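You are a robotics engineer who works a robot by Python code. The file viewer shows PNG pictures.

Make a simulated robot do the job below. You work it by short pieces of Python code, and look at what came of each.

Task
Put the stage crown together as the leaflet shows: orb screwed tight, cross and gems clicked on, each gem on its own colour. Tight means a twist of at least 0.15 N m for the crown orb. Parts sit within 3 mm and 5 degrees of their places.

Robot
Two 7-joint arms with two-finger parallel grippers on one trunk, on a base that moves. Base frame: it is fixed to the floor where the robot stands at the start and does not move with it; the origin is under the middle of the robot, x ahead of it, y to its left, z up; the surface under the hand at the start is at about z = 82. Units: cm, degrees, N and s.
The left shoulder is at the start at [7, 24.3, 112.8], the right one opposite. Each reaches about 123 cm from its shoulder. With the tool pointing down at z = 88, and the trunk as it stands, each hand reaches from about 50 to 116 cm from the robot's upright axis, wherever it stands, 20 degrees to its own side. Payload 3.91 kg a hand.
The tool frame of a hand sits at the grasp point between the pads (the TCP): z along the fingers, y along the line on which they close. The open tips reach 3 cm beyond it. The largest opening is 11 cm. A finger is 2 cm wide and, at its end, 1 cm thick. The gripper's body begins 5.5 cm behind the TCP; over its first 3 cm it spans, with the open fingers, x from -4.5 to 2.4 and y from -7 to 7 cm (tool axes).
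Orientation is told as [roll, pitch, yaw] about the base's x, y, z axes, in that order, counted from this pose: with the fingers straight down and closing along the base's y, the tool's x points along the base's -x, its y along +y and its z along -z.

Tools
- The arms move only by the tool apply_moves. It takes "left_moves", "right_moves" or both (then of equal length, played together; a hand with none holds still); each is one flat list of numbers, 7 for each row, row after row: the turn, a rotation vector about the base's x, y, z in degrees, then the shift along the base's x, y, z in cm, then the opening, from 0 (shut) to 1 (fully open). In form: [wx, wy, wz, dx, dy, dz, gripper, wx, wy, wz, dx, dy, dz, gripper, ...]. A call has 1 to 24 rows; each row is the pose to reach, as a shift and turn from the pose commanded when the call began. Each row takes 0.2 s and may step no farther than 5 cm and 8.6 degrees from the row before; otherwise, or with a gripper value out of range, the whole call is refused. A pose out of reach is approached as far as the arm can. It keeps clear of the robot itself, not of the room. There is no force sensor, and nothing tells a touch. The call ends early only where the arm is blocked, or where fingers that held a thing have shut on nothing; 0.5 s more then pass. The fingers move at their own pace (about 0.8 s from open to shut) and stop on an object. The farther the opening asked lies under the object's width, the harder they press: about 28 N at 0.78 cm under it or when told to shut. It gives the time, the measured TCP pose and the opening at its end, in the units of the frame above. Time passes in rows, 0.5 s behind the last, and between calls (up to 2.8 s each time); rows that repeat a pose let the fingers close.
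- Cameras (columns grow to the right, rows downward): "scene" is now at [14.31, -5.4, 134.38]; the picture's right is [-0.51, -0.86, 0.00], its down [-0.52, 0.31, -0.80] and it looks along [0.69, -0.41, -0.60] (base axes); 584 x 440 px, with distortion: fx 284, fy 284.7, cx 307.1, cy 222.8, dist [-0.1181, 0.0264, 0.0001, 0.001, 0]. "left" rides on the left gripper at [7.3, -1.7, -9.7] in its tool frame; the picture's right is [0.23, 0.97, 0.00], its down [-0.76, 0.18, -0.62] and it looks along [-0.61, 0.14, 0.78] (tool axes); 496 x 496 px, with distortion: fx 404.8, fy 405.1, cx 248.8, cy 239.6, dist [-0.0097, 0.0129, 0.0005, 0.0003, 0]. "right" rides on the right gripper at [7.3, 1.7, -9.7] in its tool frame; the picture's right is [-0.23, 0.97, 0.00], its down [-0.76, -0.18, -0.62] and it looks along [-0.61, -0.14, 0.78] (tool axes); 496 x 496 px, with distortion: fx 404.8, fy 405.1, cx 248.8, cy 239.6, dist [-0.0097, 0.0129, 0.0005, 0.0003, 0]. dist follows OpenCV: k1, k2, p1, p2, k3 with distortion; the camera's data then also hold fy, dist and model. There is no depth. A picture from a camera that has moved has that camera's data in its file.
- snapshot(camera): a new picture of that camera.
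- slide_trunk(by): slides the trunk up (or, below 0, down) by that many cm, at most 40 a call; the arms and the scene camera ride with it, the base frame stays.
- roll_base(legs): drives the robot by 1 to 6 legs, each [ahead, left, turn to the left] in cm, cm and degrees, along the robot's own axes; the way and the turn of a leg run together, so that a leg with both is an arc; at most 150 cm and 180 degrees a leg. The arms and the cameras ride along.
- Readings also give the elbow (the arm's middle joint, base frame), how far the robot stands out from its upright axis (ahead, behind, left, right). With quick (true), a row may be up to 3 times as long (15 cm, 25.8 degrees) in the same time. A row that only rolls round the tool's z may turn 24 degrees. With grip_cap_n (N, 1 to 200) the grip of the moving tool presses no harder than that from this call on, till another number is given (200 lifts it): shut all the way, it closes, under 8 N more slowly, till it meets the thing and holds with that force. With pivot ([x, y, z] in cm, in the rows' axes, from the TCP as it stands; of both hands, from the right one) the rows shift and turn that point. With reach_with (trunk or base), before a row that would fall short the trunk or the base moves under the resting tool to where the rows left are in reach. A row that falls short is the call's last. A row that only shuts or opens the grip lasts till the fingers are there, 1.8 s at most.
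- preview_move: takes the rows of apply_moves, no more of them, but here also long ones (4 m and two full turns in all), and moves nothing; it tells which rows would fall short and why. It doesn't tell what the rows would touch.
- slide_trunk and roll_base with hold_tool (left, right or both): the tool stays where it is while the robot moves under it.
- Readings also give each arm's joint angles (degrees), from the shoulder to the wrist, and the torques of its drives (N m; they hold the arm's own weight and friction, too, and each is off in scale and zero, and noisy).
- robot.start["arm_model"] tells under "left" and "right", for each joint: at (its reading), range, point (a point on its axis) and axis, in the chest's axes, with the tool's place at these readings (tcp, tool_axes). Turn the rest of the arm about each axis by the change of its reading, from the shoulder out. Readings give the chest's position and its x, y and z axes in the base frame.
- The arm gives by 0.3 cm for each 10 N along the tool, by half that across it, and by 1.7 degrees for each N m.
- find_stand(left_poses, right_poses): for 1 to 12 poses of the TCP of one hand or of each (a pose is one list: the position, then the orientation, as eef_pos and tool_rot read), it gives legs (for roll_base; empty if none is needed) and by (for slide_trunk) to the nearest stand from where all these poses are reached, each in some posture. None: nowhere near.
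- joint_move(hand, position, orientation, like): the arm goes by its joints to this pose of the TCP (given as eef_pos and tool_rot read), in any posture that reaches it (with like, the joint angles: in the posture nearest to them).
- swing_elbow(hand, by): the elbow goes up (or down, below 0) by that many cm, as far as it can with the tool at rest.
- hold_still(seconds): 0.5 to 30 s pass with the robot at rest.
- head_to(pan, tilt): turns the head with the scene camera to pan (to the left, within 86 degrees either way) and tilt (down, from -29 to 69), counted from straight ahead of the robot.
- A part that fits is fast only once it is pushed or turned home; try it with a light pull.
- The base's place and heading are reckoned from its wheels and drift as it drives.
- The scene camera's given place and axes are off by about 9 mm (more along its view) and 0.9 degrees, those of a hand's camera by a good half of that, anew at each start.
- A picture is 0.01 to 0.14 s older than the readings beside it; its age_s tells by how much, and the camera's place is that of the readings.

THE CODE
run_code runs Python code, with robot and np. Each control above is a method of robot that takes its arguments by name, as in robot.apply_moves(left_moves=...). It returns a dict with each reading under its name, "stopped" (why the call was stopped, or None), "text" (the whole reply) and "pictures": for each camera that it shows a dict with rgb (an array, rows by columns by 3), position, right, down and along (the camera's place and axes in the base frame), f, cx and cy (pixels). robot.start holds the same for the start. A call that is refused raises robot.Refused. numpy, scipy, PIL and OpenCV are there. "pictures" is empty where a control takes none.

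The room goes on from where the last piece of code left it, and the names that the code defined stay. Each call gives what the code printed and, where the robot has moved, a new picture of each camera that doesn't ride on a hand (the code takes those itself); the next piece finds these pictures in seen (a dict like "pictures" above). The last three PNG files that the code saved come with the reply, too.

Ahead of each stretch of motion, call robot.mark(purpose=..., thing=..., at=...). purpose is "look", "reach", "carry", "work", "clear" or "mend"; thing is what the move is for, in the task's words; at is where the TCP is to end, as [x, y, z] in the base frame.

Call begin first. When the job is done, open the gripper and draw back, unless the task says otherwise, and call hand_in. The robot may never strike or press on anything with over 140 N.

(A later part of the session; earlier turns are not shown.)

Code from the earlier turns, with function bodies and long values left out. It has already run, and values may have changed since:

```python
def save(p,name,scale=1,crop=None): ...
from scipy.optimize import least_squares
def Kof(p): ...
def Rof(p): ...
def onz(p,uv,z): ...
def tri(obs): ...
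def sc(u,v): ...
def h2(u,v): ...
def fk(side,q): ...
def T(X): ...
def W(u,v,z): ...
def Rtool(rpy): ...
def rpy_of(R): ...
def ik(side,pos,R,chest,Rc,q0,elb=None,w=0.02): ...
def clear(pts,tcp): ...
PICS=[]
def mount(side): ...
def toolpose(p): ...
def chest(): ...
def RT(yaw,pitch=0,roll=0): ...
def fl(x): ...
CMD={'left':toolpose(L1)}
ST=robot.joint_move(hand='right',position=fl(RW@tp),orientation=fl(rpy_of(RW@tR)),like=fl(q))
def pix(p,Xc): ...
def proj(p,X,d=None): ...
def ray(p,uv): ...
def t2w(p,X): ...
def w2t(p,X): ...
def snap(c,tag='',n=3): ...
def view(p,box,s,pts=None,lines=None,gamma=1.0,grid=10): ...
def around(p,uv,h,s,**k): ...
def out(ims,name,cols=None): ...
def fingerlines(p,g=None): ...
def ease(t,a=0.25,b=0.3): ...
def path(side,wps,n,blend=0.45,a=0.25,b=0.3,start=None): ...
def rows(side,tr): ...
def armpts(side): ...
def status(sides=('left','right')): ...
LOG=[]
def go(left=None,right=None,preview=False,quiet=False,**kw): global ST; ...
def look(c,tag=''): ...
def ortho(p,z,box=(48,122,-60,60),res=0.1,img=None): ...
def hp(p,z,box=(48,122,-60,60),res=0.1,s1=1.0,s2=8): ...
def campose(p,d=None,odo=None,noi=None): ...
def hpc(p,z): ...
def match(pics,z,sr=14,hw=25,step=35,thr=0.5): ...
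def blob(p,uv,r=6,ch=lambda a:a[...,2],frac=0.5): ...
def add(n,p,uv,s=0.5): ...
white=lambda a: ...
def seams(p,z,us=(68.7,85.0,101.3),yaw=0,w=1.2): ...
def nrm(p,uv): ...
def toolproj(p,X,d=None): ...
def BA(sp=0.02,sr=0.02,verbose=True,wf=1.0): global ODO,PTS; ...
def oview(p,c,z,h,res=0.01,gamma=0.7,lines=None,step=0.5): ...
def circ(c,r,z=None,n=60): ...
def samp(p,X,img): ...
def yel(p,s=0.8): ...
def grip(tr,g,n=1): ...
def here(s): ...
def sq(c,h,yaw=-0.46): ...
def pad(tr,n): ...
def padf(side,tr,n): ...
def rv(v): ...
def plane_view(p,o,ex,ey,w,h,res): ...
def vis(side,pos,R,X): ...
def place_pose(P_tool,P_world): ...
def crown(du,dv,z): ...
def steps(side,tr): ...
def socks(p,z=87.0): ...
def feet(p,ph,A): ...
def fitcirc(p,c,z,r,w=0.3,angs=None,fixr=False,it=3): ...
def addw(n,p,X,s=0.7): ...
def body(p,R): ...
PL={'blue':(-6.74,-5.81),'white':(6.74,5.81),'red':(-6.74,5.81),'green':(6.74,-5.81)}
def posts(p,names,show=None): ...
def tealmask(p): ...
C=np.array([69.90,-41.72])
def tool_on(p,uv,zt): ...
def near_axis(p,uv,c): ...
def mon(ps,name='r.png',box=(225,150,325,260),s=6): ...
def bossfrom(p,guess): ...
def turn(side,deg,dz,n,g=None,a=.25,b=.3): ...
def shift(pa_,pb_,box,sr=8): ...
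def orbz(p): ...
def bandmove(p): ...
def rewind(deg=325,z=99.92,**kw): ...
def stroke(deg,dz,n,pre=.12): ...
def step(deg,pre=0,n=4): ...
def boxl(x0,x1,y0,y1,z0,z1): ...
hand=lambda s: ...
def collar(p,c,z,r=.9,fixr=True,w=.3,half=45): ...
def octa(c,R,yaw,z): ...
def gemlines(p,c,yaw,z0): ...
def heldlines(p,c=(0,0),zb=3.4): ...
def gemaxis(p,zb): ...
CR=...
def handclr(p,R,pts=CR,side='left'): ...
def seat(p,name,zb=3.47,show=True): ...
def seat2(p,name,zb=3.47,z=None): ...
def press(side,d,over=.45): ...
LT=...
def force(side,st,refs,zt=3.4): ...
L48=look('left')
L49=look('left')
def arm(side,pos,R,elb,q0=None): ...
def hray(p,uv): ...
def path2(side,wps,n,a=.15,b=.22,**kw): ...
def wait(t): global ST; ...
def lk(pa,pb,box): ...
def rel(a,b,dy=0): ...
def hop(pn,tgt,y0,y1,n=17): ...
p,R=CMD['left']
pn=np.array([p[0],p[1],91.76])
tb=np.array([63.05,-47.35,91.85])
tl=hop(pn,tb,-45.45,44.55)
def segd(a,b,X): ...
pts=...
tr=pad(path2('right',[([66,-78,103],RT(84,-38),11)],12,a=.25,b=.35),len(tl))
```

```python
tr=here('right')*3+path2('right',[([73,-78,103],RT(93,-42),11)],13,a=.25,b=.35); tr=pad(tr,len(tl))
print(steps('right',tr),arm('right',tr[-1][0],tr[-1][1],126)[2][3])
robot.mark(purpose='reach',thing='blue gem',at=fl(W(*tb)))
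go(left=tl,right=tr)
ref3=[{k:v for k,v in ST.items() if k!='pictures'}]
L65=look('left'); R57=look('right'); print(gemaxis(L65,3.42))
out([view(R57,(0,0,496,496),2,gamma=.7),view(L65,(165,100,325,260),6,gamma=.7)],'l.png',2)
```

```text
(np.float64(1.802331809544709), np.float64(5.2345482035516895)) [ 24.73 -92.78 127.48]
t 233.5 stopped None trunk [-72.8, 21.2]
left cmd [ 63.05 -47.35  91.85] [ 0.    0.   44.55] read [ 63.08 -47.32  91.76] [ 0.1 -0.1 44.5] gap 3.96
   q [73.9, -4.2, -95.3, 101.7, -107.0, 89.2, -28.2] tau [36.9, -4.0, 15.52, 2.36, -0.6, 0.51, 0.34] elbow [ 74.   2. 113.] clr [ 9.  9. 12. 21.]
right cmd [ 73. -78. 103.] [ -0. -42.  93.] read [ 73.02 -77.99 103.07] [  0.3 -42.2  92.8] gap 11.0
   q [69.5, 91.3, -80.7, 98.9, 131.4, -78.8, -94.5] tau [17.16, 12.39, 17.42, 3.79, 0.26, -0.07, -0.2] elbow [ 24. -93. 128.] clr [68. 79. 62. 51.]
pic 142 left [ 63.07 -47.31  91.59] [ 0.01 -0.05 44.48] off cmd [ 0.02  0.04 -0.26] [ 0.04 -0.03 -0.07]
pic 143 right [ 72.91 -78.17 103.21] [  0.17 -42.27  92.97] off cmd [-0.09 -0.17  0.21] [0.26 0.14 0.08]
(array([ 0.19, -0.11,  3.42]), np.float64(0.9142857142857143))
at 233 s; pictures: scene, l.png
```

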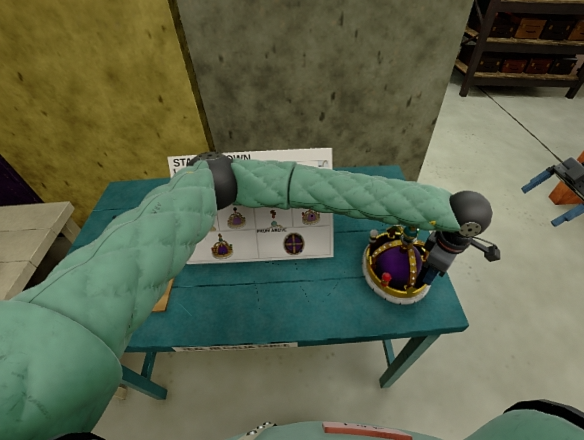

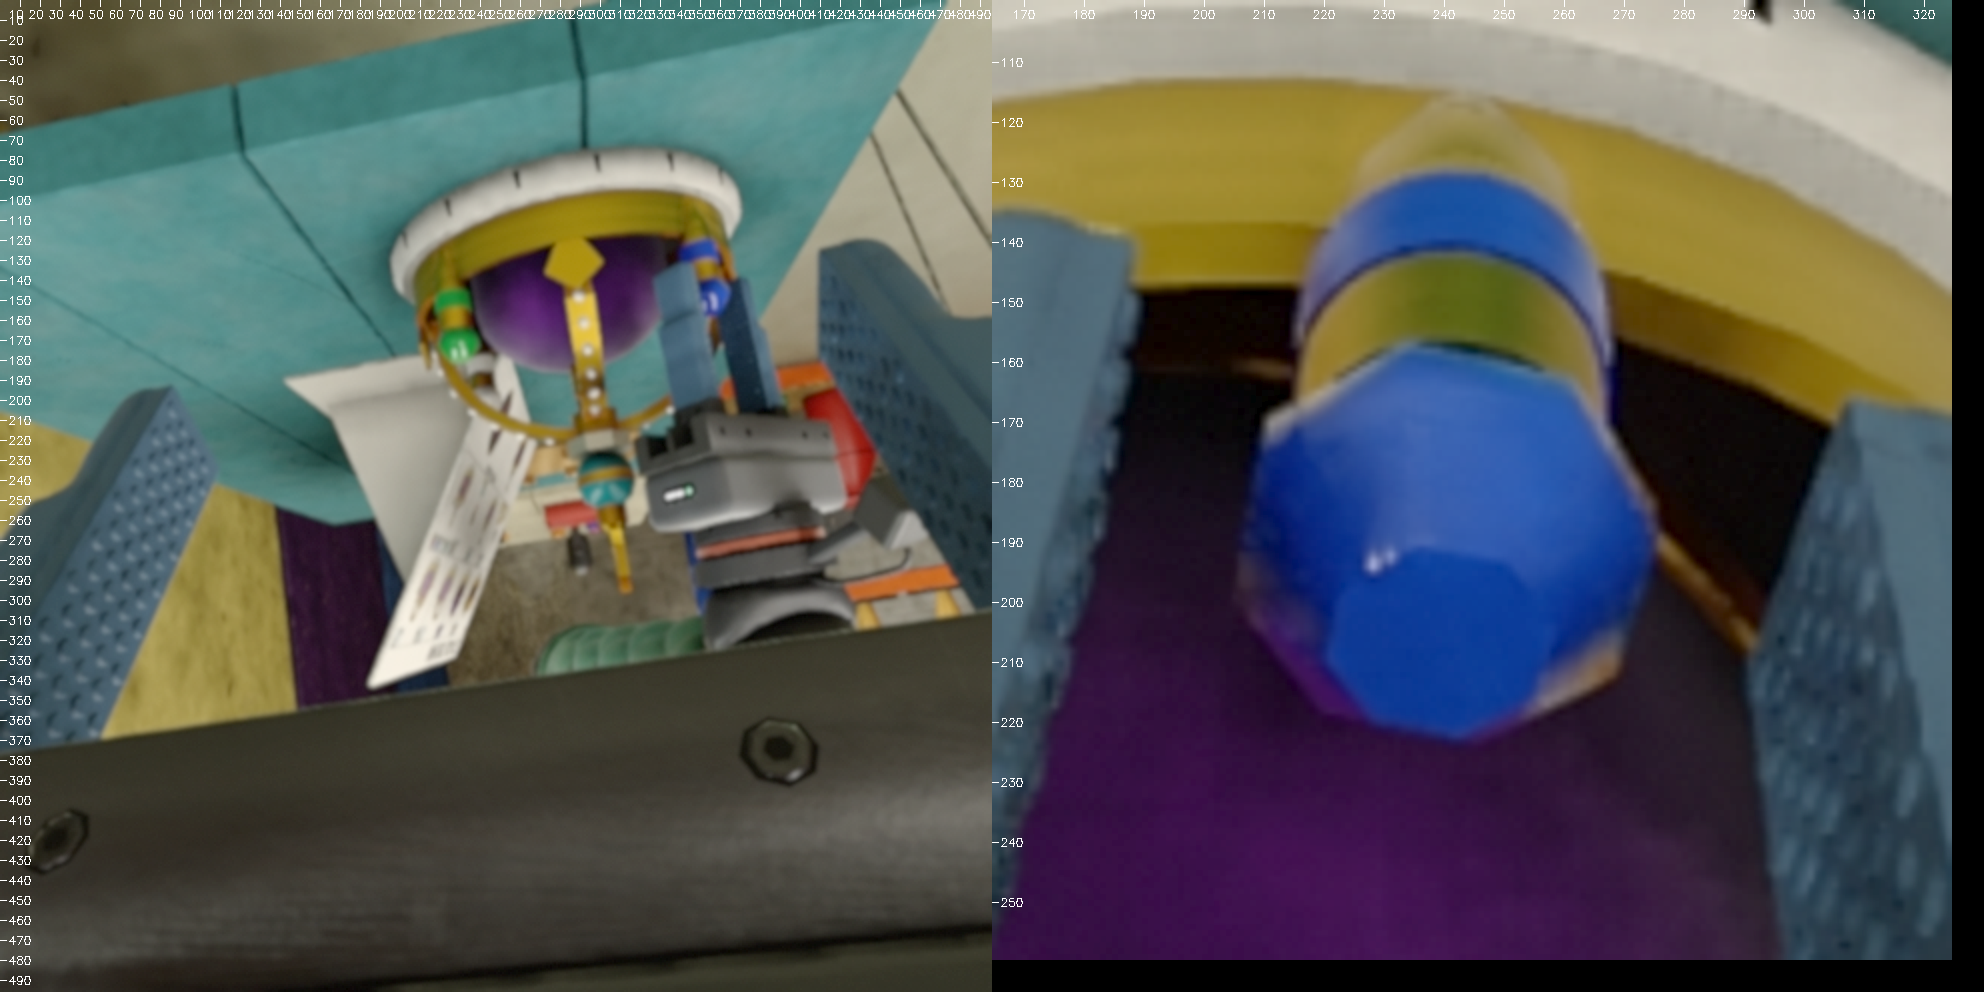

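```python
def recheck(name,dx,dy,refs,up=.14):
    p,R=CMD['left']; pn=p+R@[dx,dy,0]
    robot.mark(purpose='work',thing=name,at=fl(W(*pn)))
    go(left=[(pn,R,3.0),(pn,R,0)]+[(pn+[0,0,z],R,0) for z in (-.15,-.45,-.7,-.8)],quiet=True)
    a=look('left'); print('gap',ST['left_finger_gap'],'press',force('left',ST,refs))
    go(left=[(pn+[0,0,z],R,0) for z in (-.5,-.2,.02,up)],quiet=True); print('pull',force('left',ST,refs))
    wait(.5)
    b=look('left'); print('pull',force('left',ST,refs),*rel(a,b,2))
    out([view(a,(190,100,300,240),6,gamma=.7),view(b,(190,100,300,240),6,gamma=.7)],'l.png',2)
    return pn,a,b
pn,L66,L67=recheck('blue gem',0.1,-0.095,ref3)
```

```text
pic 144 left [ 63.09 -47.52  91.67] [ 0.3  -0.31 44.64] off cmd [ 0.04 -0.03  0.62] [ 0.44 -0.01  0.09]
gap 2.02 press [  0.49  -5.97 -19.57]
pull [-2.23  0.61  0.08]
t 236.8
pic 145 left [ 63.09 -47.63  92.02] [ 0.06 -0.19 44.57] off cmd [ 0.05 -0.14  0.03] [ 0.18 -0.09  0.02]
pull [-1.41  0.62 -0.09] [-1.05 -1.5 ] [-0.89 -2.34] [-0.17 -0.01] [-0.05 -0.04]
at 237 s; pictures: scene, l.png
```

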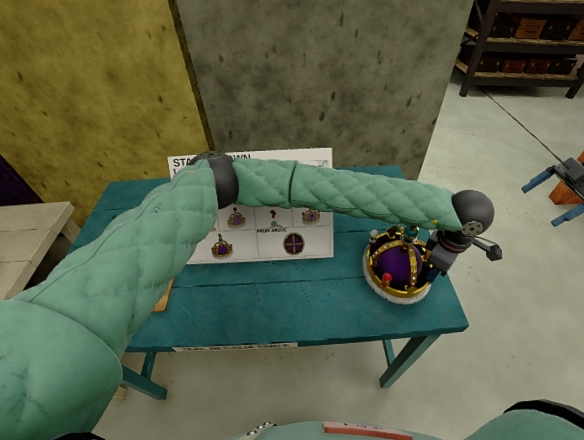

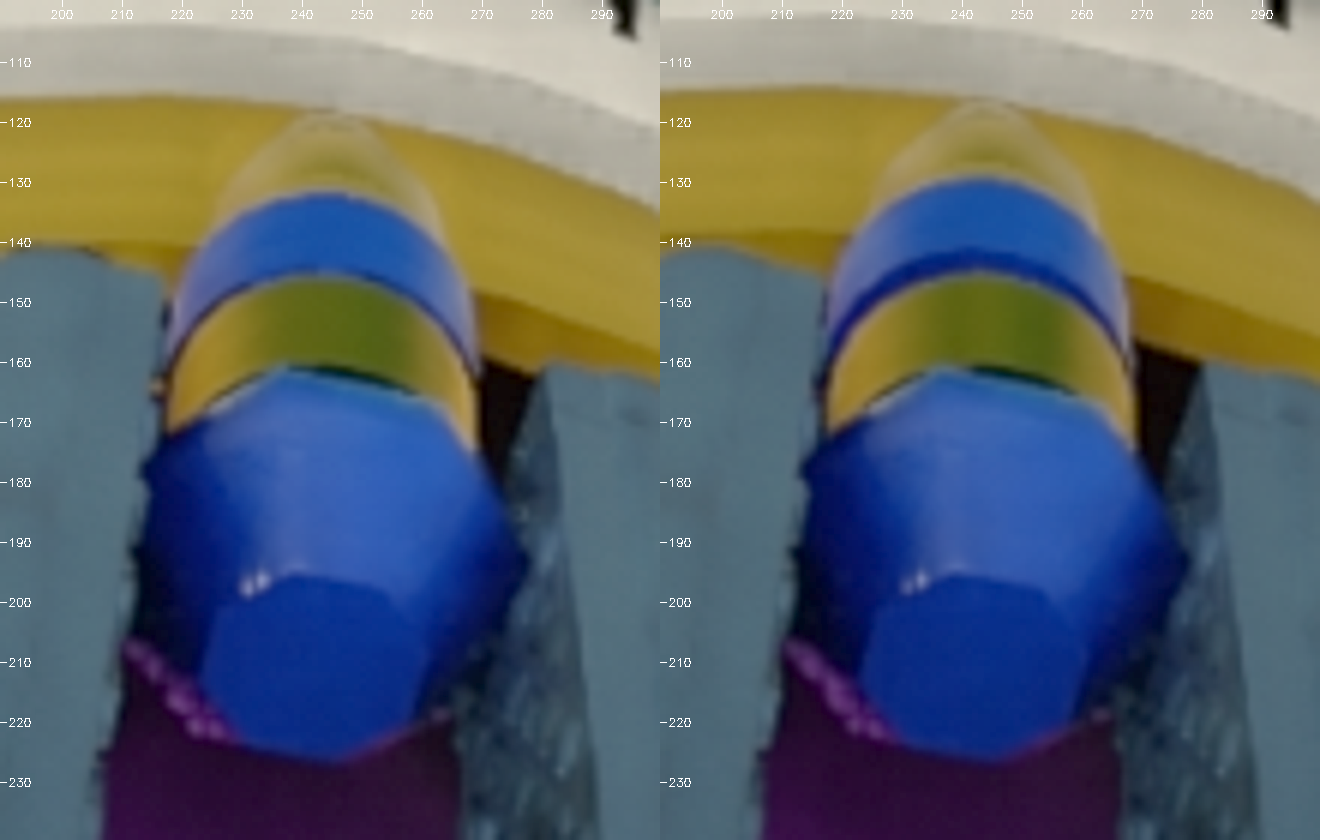

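```python
def repress(name,pn,refs,up=.12):
    p,R=CMD['left']
    robot.mark(purpose='work',thing=name,at=fl(W(*pn)))
    go(left=[(pn+[0,0,z],R,0) for z in (.7,1.5,2.2,2.5,2.5,2.1,1.5,1.0,.55,.1,-.3,-.65,-.88,-.96)],quiet=True)
    a=look('left'); print('gap',ST['left_finger_gap'],'press',force('left',ST,refs))
    go(left=[(pn+[0,0,z],R,0) for z in (-.6,-.27,-.05,.06,up)],quiet=True); print('pull',force('left',ST,refs))
    wait(.5)
    b=look('left'); print('pull',force('left',ST,refs),*rel(a,b,2))
    out([view(a,(190,100,300,240),6,gamma=.7),view(b,(190,100,300,240),6,gamma=.7)],'l.png',2)
    return a,b
ref3+= [LOG[-1][0],LOG[-2][0]]
p,R=CMD['left']; pn=p+R@[0,-.03,0]+[0,0,-.19]; print(pn)
L68,L69=repress('blue gem',pn,ref3)
```

```text
[ 63.07 -47.51  91.8 ]
pic 146 left [ 63.11 -47.61  91.77] [ 0.02 -0.23 44.59] off cmd [ 0.05 -0.1   0.93] [ 0.18 -0.16  0.04]
gap 2.02 press [ -0.47  -2.56 -24.28]
pull [ 0.93 -0.06  4.06]
t 241.4
pic 147 left [ 63.12 -47.61  91.77] [ 0.11 -0.16 44.58] off cmd [ 0.05 -0.1  -0.15] [ 0.2  -0.04  0.03]
pull [ 1.01 -0.4   4.87] [-0.14  0.06] [0.06 0.03] [0.07 0.05] [-0.02  0.01]
at 241 s; pictures: scene, l.png
```

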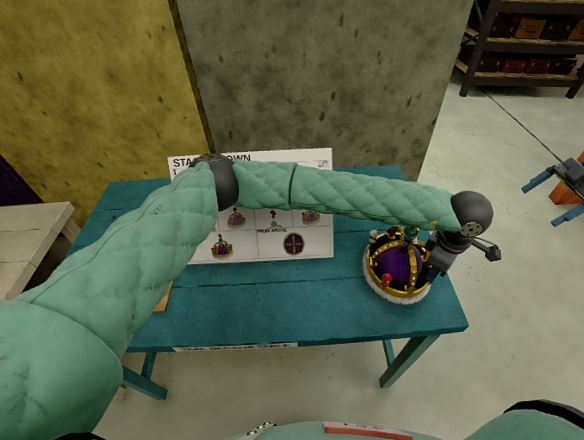

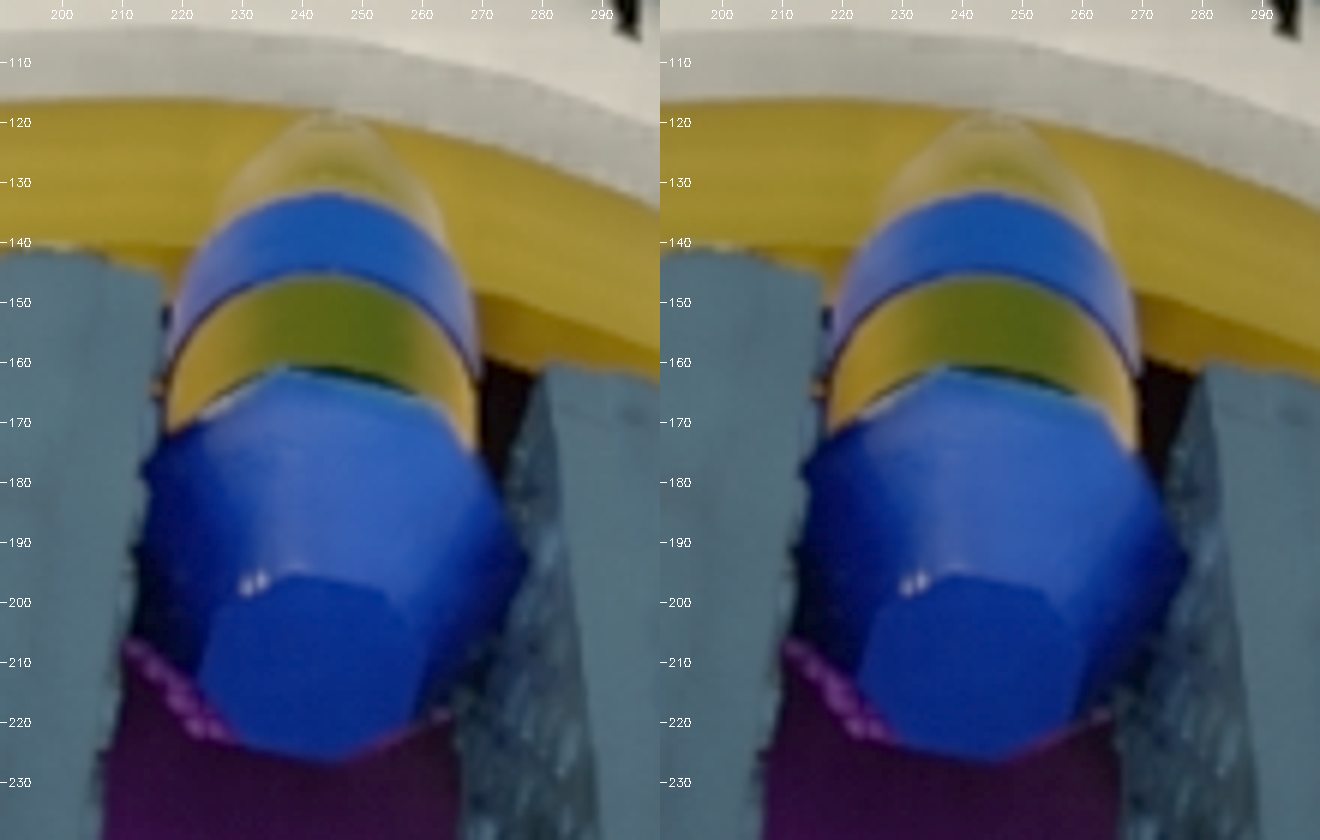

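```python
q0=np.array(ST['left_joint angles']); q0[6]=60
for pos,yaw in (([76.67,-47.54,91.9],134.55),([80.5,-41.7,98.5],180),([76.59,-35.76,91.87],224.55)):
    for elb in (113,108,103):
        q,e,pts,cl=arm('left',pos,RT(yaw),elb,q0); print(pos,elb,q.round(0),pts[3].round(0),pts[4].round(0),cl.round(1),round(segd(pts[4],pts[5],CR),1))
for st,c in LOG[-40:]: print(st['clock'],c['left'][0].round(0),T(st['left_elbow']).round(0),end=' | ')
```

```text
[76.67, -47.54, 91.9] 113 [  74.   -3.  -91.   87. -106.   89.   45.] [ 74.   2. 113.] [ 77. -14. 112.] [ 9.2  5.5  7.4 15.7] 9.2
[76.67, -47.54, 91.9] 108 [  67.   -3.  -85.   87. -113.   95.   43.] [ 72.   2. 108.] [ 76. -14. 108.] [ 8.2  4.8  6.8 15.7] 8.5
[76.67, -47.54, 91.9] 103 [  61.   -4.  -78.   87. -120.  101.   40.] [ 70.   1. 103.] [ 74. -14. 104.] [ 7.8  4.5  6.5 15.7] 7.6
[80.5, -41.7, 98.5] 113 [  73.    2.  -83.   91. -107.   96.   87.] [ 74.   8. 113.] [ 79.  -8. 114.] [ 8.8  5.3  7.3 10.2] 16.2
[80.5, -41.7, 98.5] 108 [  67.    1.  -76.   91. -113.  103.   85.] [ 73.   7. 108.] [ 77.  -9. 110.] [ 7.8  4.5  6.5 10.2] 15.7
[80.5, -41.7, 98.5] 103 [  61.   -1.  -69.   91. -121.  109.   81.] [ 70.   5. 103.] [ 76. -10. 106.] [ 7.4  4.2  6.2 10.2] 15.0
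[76.59, -35.76, 91.87] 113 [  74.    9.  -91.  100. -107.   89.  136.] [ 74.  14. 113.] [ 77.  -2. 112.] [9.  5.4 7.4 5. ] 9.9
[76.59, -35.76, 91.87] 108 [  68.    9.  -85.  100. -112.   95.  134.] [ 72.  14. 108.] [ 76.  -2. 108.] [8.  4.7 6.7 5. ] 9.9
[76.59, -35.76, 91.87] 103 [  61.    8.  -78.  100. -117.  101.  131.] [ 70.  13. 103.] [ 74.  -2. 104.] [7.4 4.3 6.3 5. ] 9.9
169.8 [ 77. -48.  93.] [ 75.   2. 121.] | 171.4 [ 77. -48.  91.] [ 75.   2. 121.] | 172.2 [ 77. -48.  92.] [ 75.   2. 121.] | 173.0 [ 77. -48.  92.] [ 75.   2. 121.] | 178.9 [65. 14. 94.] [ 45.  59. 124.] | 181.6 [64. 14. 86.] [ 46.  58. 121.] | 186.7 [ 77. -36.  96.] [ 76.  14. 122.] | 188.3 [ 77. -36.  93.] [ 76.  14. 121.] | 190.0 [ 77. -36.  91.] [ 75.  14. 119.] | 191.0 [ 77. -36.  92.] [ 76.  14. 120.] | 192.8 [ 77. -36.  91.] [ 75.  14. 119.] | 193.8 [ 77. -36.  92.] [ 75.  14. 120.] | 194.3 [ 77. -36.  92.] [ 76.  14. 120.] | 195.4 [ 77. -36.  94.] [ 76.  14. 121.] | 197.7 [ 77. -36.  91.] [ 76.  14. 119.] | 198.7 [ 77. -36.  92.] [ 75.  14. 120.] | 199.4 [ 77. -36.  92.] [ 75.  14. 120.] | 204.7 [111.  16.  94.] [ 67.  41. 122.] | 207.1 [110.  17.  86.] [ 66.  40. 117.] | 208.8 [110.  17.  86.] [ 67.  39. 117.] | 209.7 [110.  17.  86.] [ 66.  40. 118.] | 210.4 [110.  17.  86.] [ 66.  40. 118.] | 215.7 [ 63. -36.  96.] [ 76.  13. 120.] | 217.0 [ 63. -36.  93.] [ 75.  13. 118.] | 218.6 [ 63. -36.  91.] [ 75.  13. 118.] | 219.8 [ 63. -36.  92.] [ 75.  12. 118.] | 220.9 [ 63. -36.  94.] [ 76.  13. 119.] | 222.8 [ 63. -36.  91.] [ 75.  13. 118.] | 224.0 [ 63. -36.  92.] [ 75.  13. 118.] | 226.9 [ 63. -36.  91.] [ 75.  13. 118.] | 228.2 [ 63. -36.  92.] [ 75.  13. 118.] | 228.5 [ 63. -36.  92.] [ 75.  13. 118.] | 229.0 [ 63. -36.  92.] [ 75.  13. 118.] | 233.5 [ 63. -47.  92.] [ 74.   2. 113.]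 | 235.1 [ 63. -47.  91.] [ 74.   2. 113.] | 236.3 [ 63. -47.  92.] [ 74.   2. 113.] | 236.8 [ 63. -47.  92.] [ 74.   2. 113.] | 239.8 [ 63. -48.  91.] [ 74.   2. 113.] | 240.9 [ 63. -48.  92.] [ 73.   2. 113.] | 241.4 [ 63. -48.  92.] [ 73.   2. 113.] |
at 241 s; pictures: none, as the robot has not moved
```

```python
p,R=CMD['left']; pn=np.array([p[0],p[1],91.76]); tg=np.array([76.67,-47.54,91.88])
tl=hop(pn,tg,44.55,134.55); print(steps('left',tl),min(handclr(a[0],a[1]) for a in tl))
robot.mark(purpose='reach',thing='green gem',at=fl(W(*tg)))
go(left=tl)
ref4=[LOG[-1][0]]
L70=look('left'); R58=look('right'); print(gemaxis(L70,3.42),gemaxis(L69,3.42))
out([view(R58,(170,50,420,300),4,gamma=.7),view(L70,(165,100,325,260),6,gamma=.7)],'l.png',2)
```

```text
(np.float64(2.7201513582326586), np.float64(7.853383588096857)) 2.4
t 245.9 stopped None trunk [-72.8, 21.2]
left cmd [ 76.67 -47.54  91.88] [  0.     0.   134.55] read [ 76.67 -47.58  91.79] [ -0.1  -0.1 134.3] gap 3.92
   q [69.2, -3.3, -86.1, 87.9, -111.4, 93.8, 44.5] tau [40.21, -5.31, 15.6, 3.39, -0.6, 0.49, 0.35] elbow [ 72.   3. 109.] clr [ 8.  5.  7. 16.]
pic 148 left [ 76.66 -47.57  91.71] [ -0.1   -0.21 134.21] off cmd [-0.01 -0.03 -0.17] [ 0.22  0.07 -0.34]
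pic 149 right [ 72.91 -78.17 103.2 ] [  0.17 -42.27  92.96] off cmd [-0.09 -0.17  0.2 ] [0.26 0.14 0.08]
(array([ 0.11, -0.07,  3.42]), np.float64(0.6285714285714286)) (array([ 0.07, -0.01,  3.42]), np.float64(0.9714285714285714))
at 246 s; pictures: scene, l.png
```

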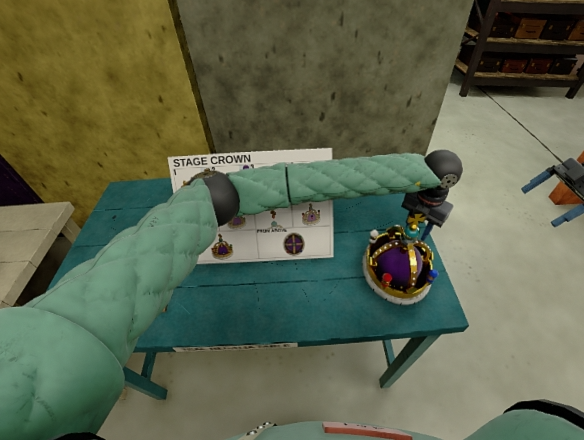

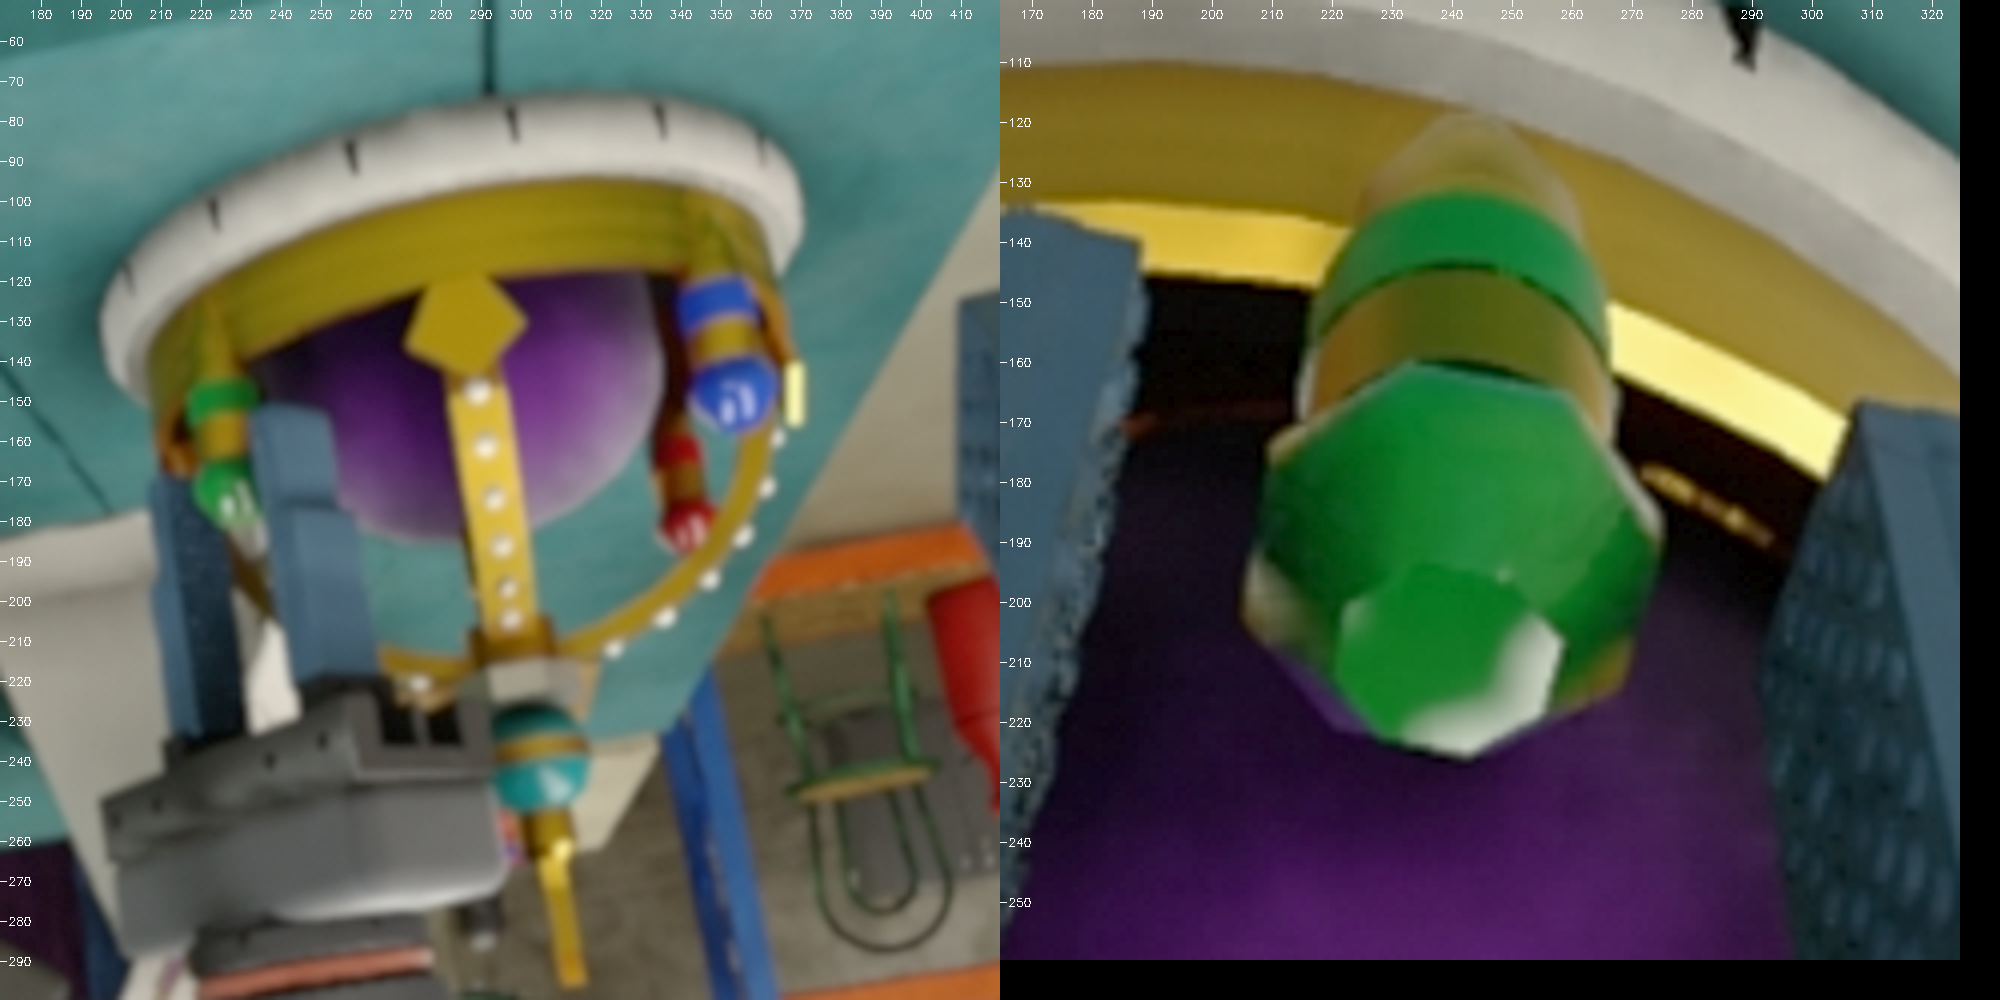

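```python
pn,L71,L72=recheck('green gem',0.0,-0.09,ref4,up=.07)
```

```text
pic 150 left [ 76.65 -47.6   91.66] [  0.06  -0.14 134.15] off cmd [-0.08 -0.13  0.58] [ 0.06  0.14 -0.4 ]
gap 2.02 press [  1.2   -1.41 -18.09]
pull [1.18 0.26 2.58]
t 249.2
pic 151 left [ 76.66 -47.6   91.65] [  0.11  -0.22 134.17] off cmd [-0.08 -0.12 -0.3 ] [ 0.08  0.23 -0.38]
pull [0.87 0.34 3.19] [-0.07 -0.26] [-0.02 -0.11] [-0.39  0.04] [-0.04  0.06]
at 249 s; pictures: scene, l.png
```

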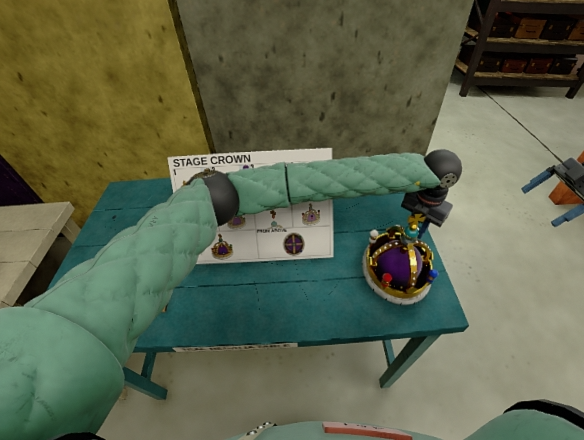

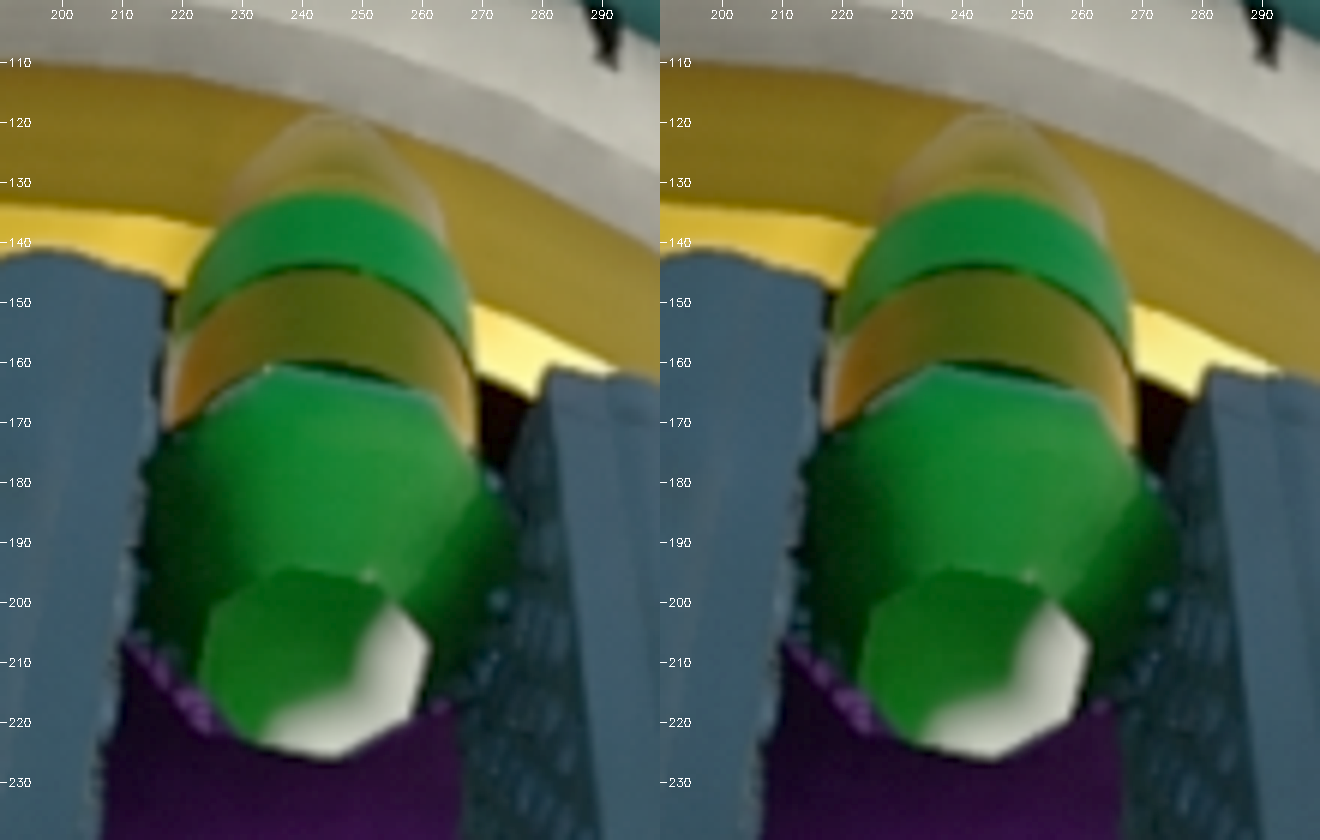

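```python
p,R=CMD['left']
go(left=[(p+[0,0,.045],R,0)],quiet=True); print(force('left',ST,ref4)); wait(.6)
L73=look('left'); print(force('left',ST,ref4),*rel(L71,L73,2))
```

```text
[-0.73  0.58  0.25]
t 250.4
pic 152 left [ 76.82 -47.5   92.02] [ -0.06  -0.32 134.15] off cmd [ 0.09 -0.02  0.02] [ 0.27  0.18 -0.4 ]
[ 0.28 -0.2  -1.06] [-0.18 -1.66] [ 0.47 -1.95] [-0.19  0.06] [0.1  0.05]
at 250 s; pictures: scene
```

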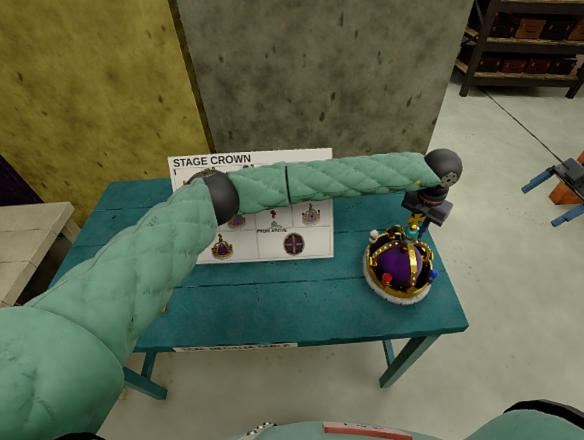

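```python
ref4+=[LOG[-1][0],LOG[-2][0]]
p,R=CMD['left']; pn=p+R@[0,.015,0]+[0,0,-.156]; print(pn)
def repress(name,pn,refs,up=.12):
    p,R=CMD['left']
    robot.mark(purpose='work',thing=name,at=fl(W(*pn)))
    go(left=[(pn+[0,0,z],R,0) for z in (.7,1.5,2.2,2.5,2.5,2.1,1.5,1.0,.55,.1,-.3,-.65,-.88,-.96)],quiet=True)
    a=look('left'); print('gap',ST['left_finger_gap'],'press',force('left',ST,refs))
    go(left=[(pn+[0,0,z],R,0) for z in (-.6,-.29,-.08,up-.06,up)],quiet=True); print('pull',force('left',ST,refs))
    wait(.5)
    b=look('left'); print('pull',force('left',ST,refs),*rel(a,b,2))
    out([view(a,(190,100,300,240),6,gamma=.7),view(b,(190,100,300,240),6,gamma=.7)],'l.png',2)
    return a,b
L74,L75=repress('green gem',pn,ref4,up=.085)
```

```text
[ 76.72 -47.49  91.84]
pic 153 left [ 76.7  -47.57  91.76] [ -0.1   -0.25 134.31] off cmd [-0.02 -0.09  0.88] [ 0.24  0.1  -0.24]
gap 2.02 press [  2.44  -2.5  -23.26]
pull [0.92 0.02 4.46]
t 255.0
pic 154 left [ 76.8 -47.5  91.8] [ -0.21  -0.31 134.16] off cmd [ 0.08 -0.01 -0.12] [ 0.37  0.07 -0.39]
pull [0.32 0.84 4.05] [0.37 0.11] [0.32 0.08] [0.14 0.13] [0.07 0.2 ]
at 255 s; pictures: scene, l.png
```

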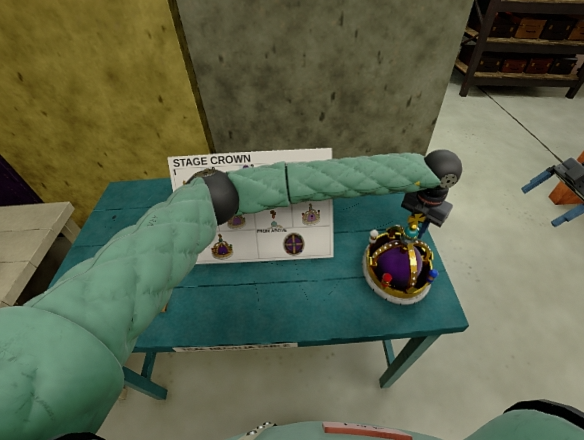

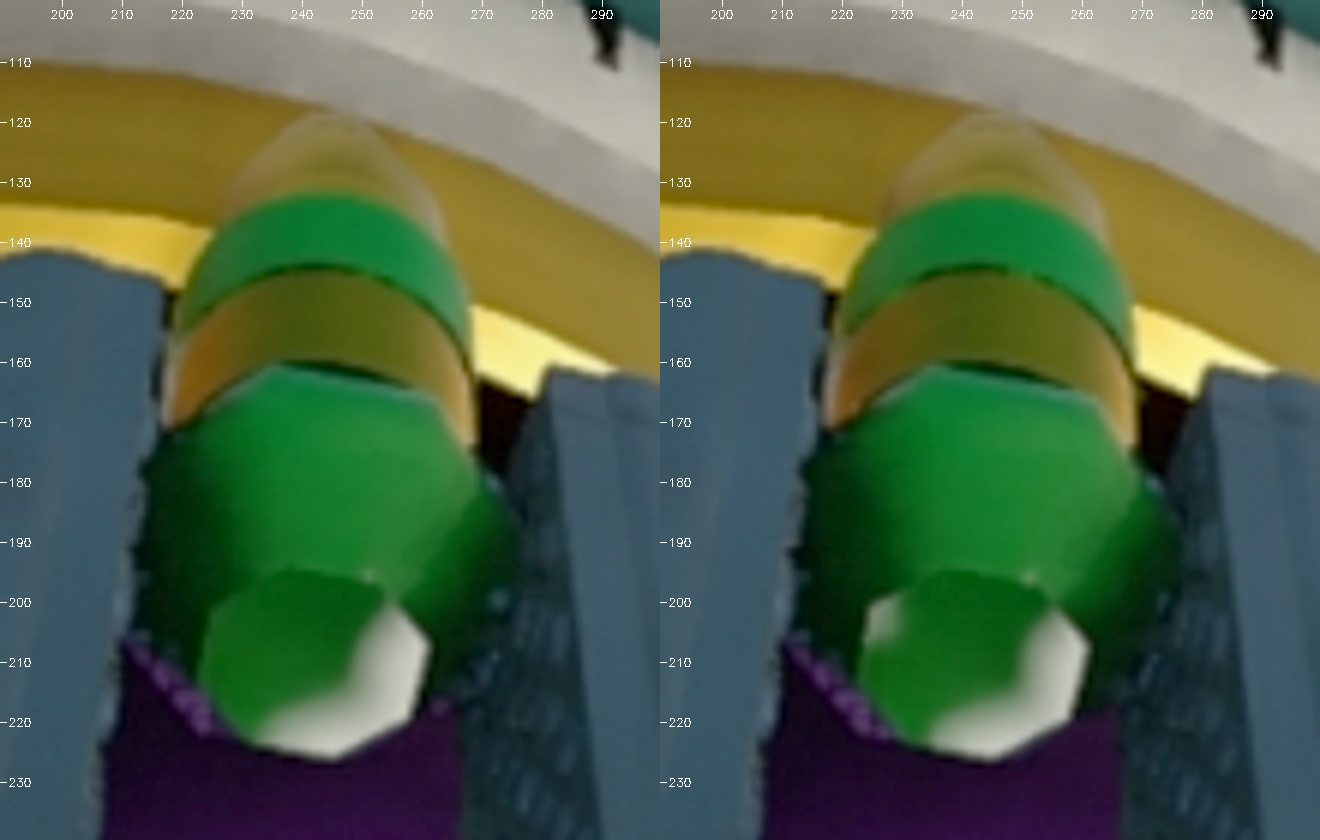

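```python
print(*rel(L71,L74,2))
p,R=CMD['left']; pn=np.array([p[0],p[1],91.78]); tw=np.array([76.59,-35.74,91.87])
tl=hop(pn,tw,134.55,224.55); print(steps('left',tl),min(handclr(a[0],a[1]) for a in tl),min(handclr(a[0],a[1],LT) for a in tl))
robot.mark(purpose='reach',thing='white gem',at=fl(W(*tw)))
go(left=tl)
ref5=[LOG[-1][0]]
L76=look('left'); R59=look('right'); print(gemaxis(L76,3.42),gemaxis(L49,3.42),*rel(L49,L76))
out([view(R59,(170,50,420,300),4,gamma=.7),view(L76,(165,100,325,260),6,gamma=.7)],'l.png',2)
```

```text
[-0.   -0.02] [-0.1   0.08] [-0.29  0.11] [-0.09  0.1 ]
(np.float64(2.7196873909177124), np.float64(7.845889447985603)) 2.4 3.4
t 259.5 stopped None trunk [-72.8, 21.2]
left cmd [ 76.59 -35.74  91.87] [   0.      0.   -135.45] read [ 76.59 -35.9   91.89] [   0.     0.1 -135.4] gap 4.09
   q [66.2, 8.9, -82.9, 100.7, -113.2, 96.9, 133.9] tau [39.97, -1.42, 15.05, 3.42, -0.45, 0.69, 0.27] elbow [ 72.  15. 107.] clr [8. 5. 7. 5.]
pic 155 left [ 76.65 -35.8   91.73] [  -0.01    0.21 -135.49] off cmd [ 0.06 -0.06 -0.14] [ 0.16 -0.14 -0.04]
pic 156 right [ 72.9  -78.17 103.2 ] [  0.17 -42.27  92.97] off cmd [-0.1  -0.17  0.2 ] [0.27 0.14 0.08]
(array([ 0.07, -0.06,  3.42]), np.float64(0.7714285714285715)) (array([ 0.19, -0.03,  3.42]), np.float64(0.8857142857142857)) [-0.5   1.97] [-0.2   1.66] [0.53 2.9 ] [0.62 3.16]
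at 259 s; pictures: scene, l.png
```

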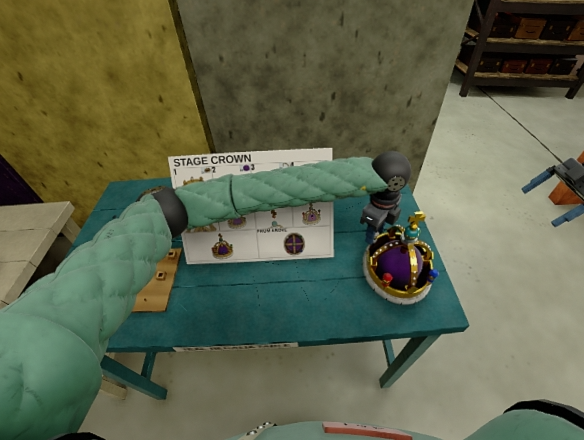

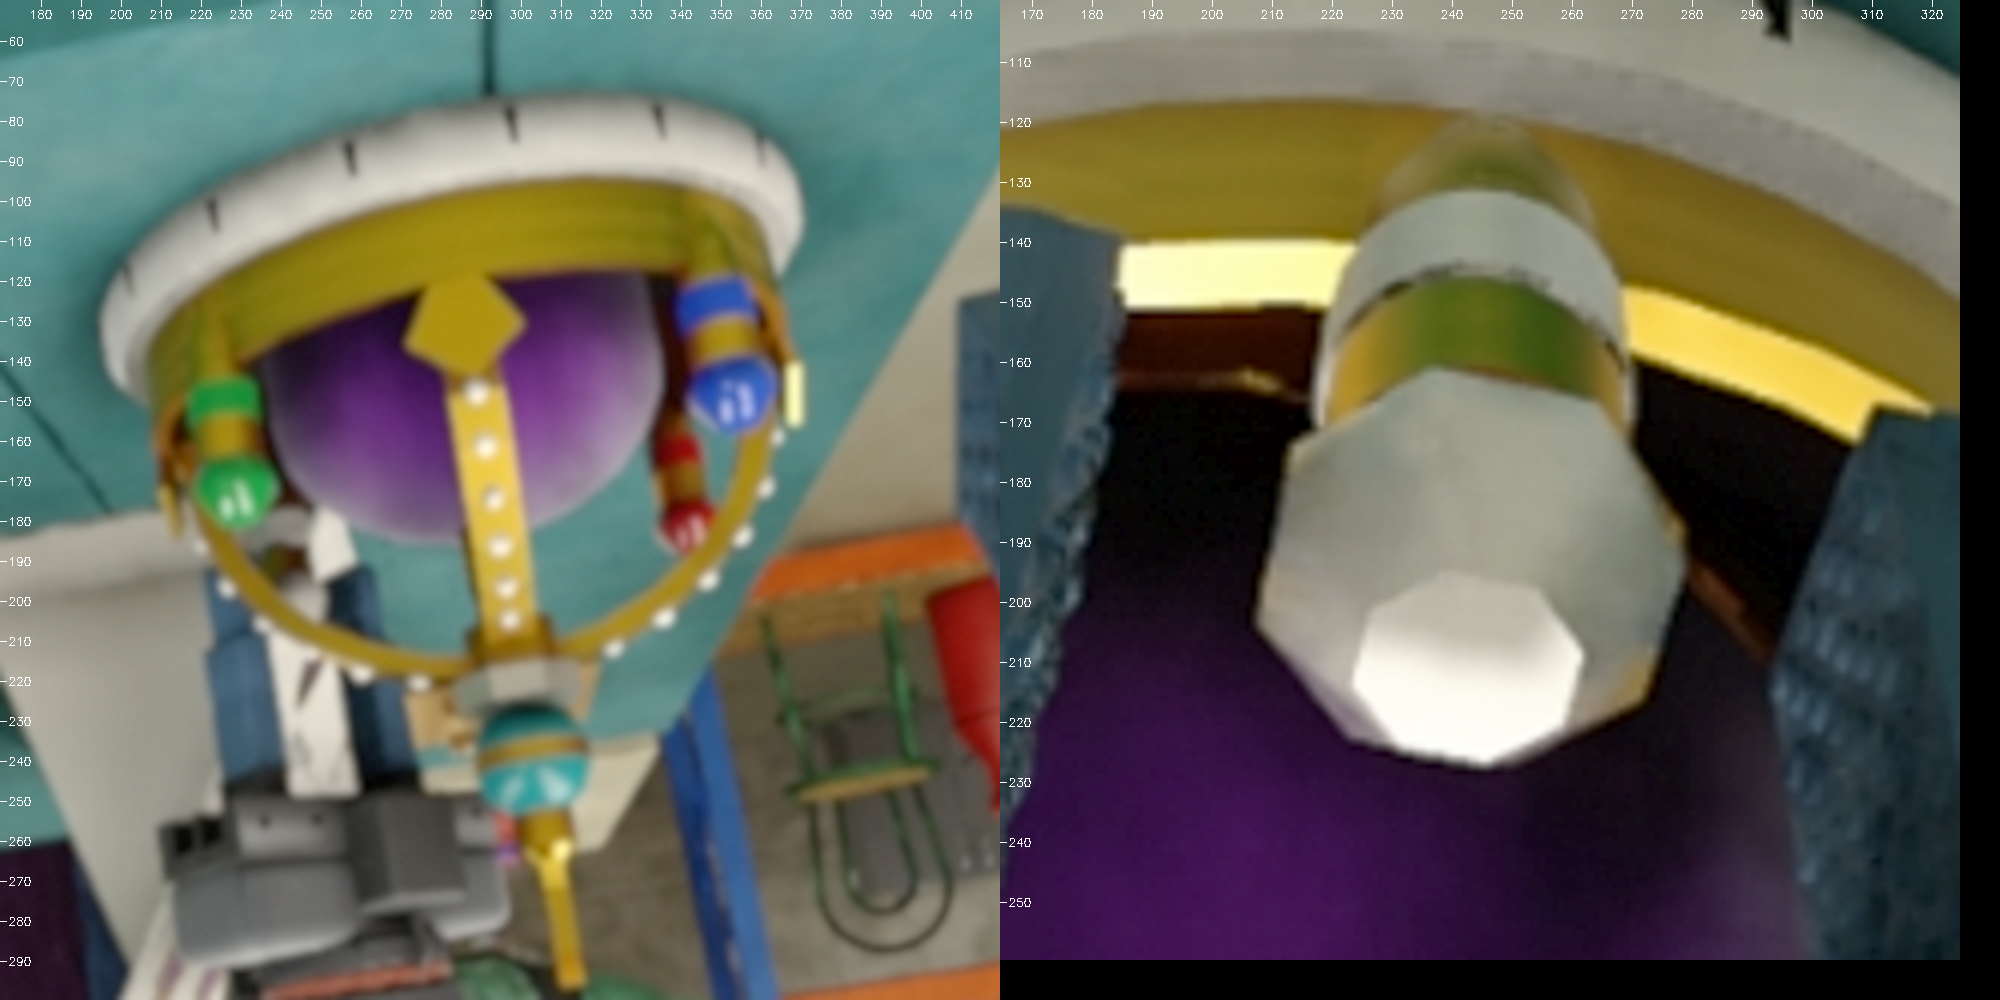

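```python
p,R=CMD['left']
robot.mark(purpose='mend',thing='white gem',at=fl(W(*p)))
pn=p+R@[.03,-.005,0]+[0,0,-.06]
go(left=[(p,R,0)]+[(pn+[0,0,z],R,0) for z in (.5,1.4,2.2,2.5,2.5,2.1,1.5,1.0,.55,.1,-.3,-.65,-.88,-.96)],quiet=True)
L77=look('left'); f=force('left',ST,ref5); print('gap',ST['left_finger_gap'],'press',f,*rel(L48,L77))
out([view(L48,(190,100,300,240),6,gamma=.7),view(L77,(190,100,300,240),6,gamma=.7)],'l.png',2)
```

```text
pic 157 left [ 76.69 -35.84  91.67] [   0.02    0.15 -135.37] off cmd [ 0.08 -0.13  0.82] [ 0.1  -0.12  0.08]
gap 1.99 press [ -2.15  -0.86 -17.01] [-0.66  3.15] [-0.6   3.25] [-0.21  3.9 ] [-0.41  4.24]
at 263 s; pictures: scene, l.png
```

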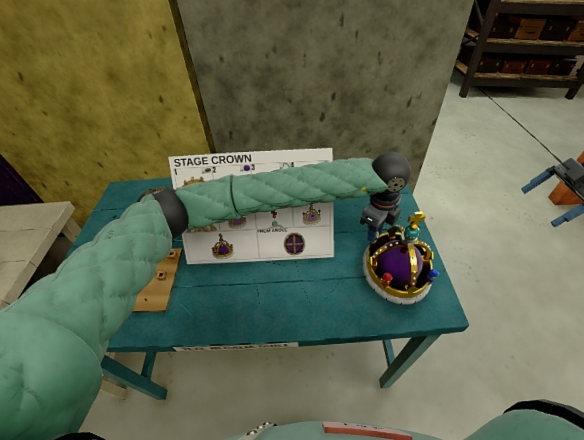

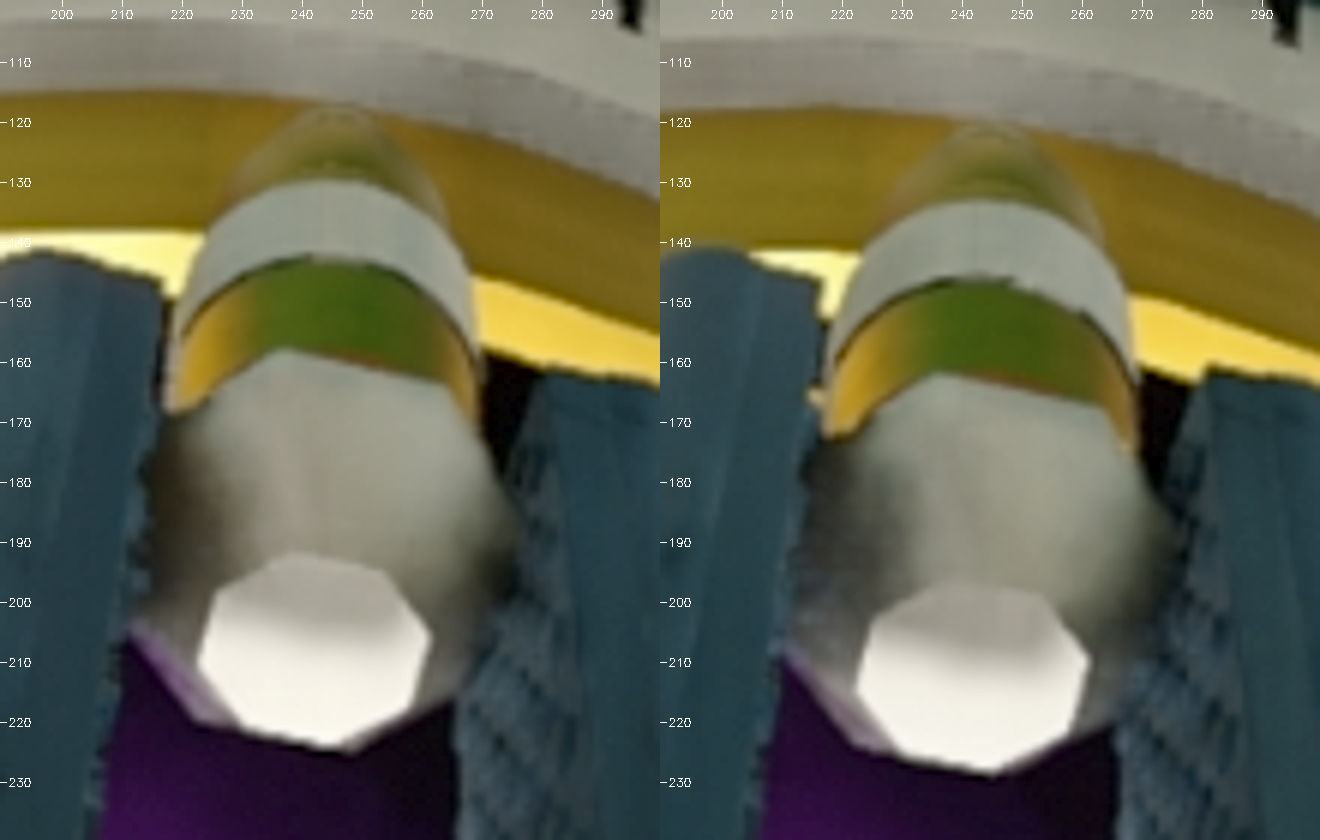

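```python
p,R=CMD['left']
robot.mark(purpose='work',thing='white gem',at=fl(W(p[0],p[1],91.75)))
go(left=[(np.array([p[0],p[1],z]),R,0) for z in (91.1,91.38,91.56,91.64)],quiet=True); f1=force('left',ST,ref5)
wait(.5); f2=force('left',ST,ref5)
L78=look('left'); print(f1,f2,*rel(L77,L78,3))
print([ (st['clock'],st['left_joint torques']) for st,c in LOG[-4:]])
```

```text
t 264.4
pic 158 left [ 76.69 -35.84  91.67] [  -0.02    0.17 -135.4 ] off cmd [ 0.08 -0.13  0.03] [ 0.13 -0.11  0.05]
[-1.71 -1.2  -2.88] [-3.09  0.12 -1.86] [0.06 0.  ] [0.05 0.  ] [0.   0.02] [-0.    0.02]
[(259.5, [39.97, -1.42, 15.05, 3.42, -0.45, 0.69, 0.27]), (263.0, [30.3, -0.3, 5.65, 1.73, -0.03, 0.55, 0.29]), (263.9, [37.18, -3.19, 13.15, 4.81, -0.25, 0.51, 0.38]), (264.4, [37.55, -2.04, 13.19, 5.3, 0.15, 0.72, 0.18])]
at 264 s; pictures: scene
```

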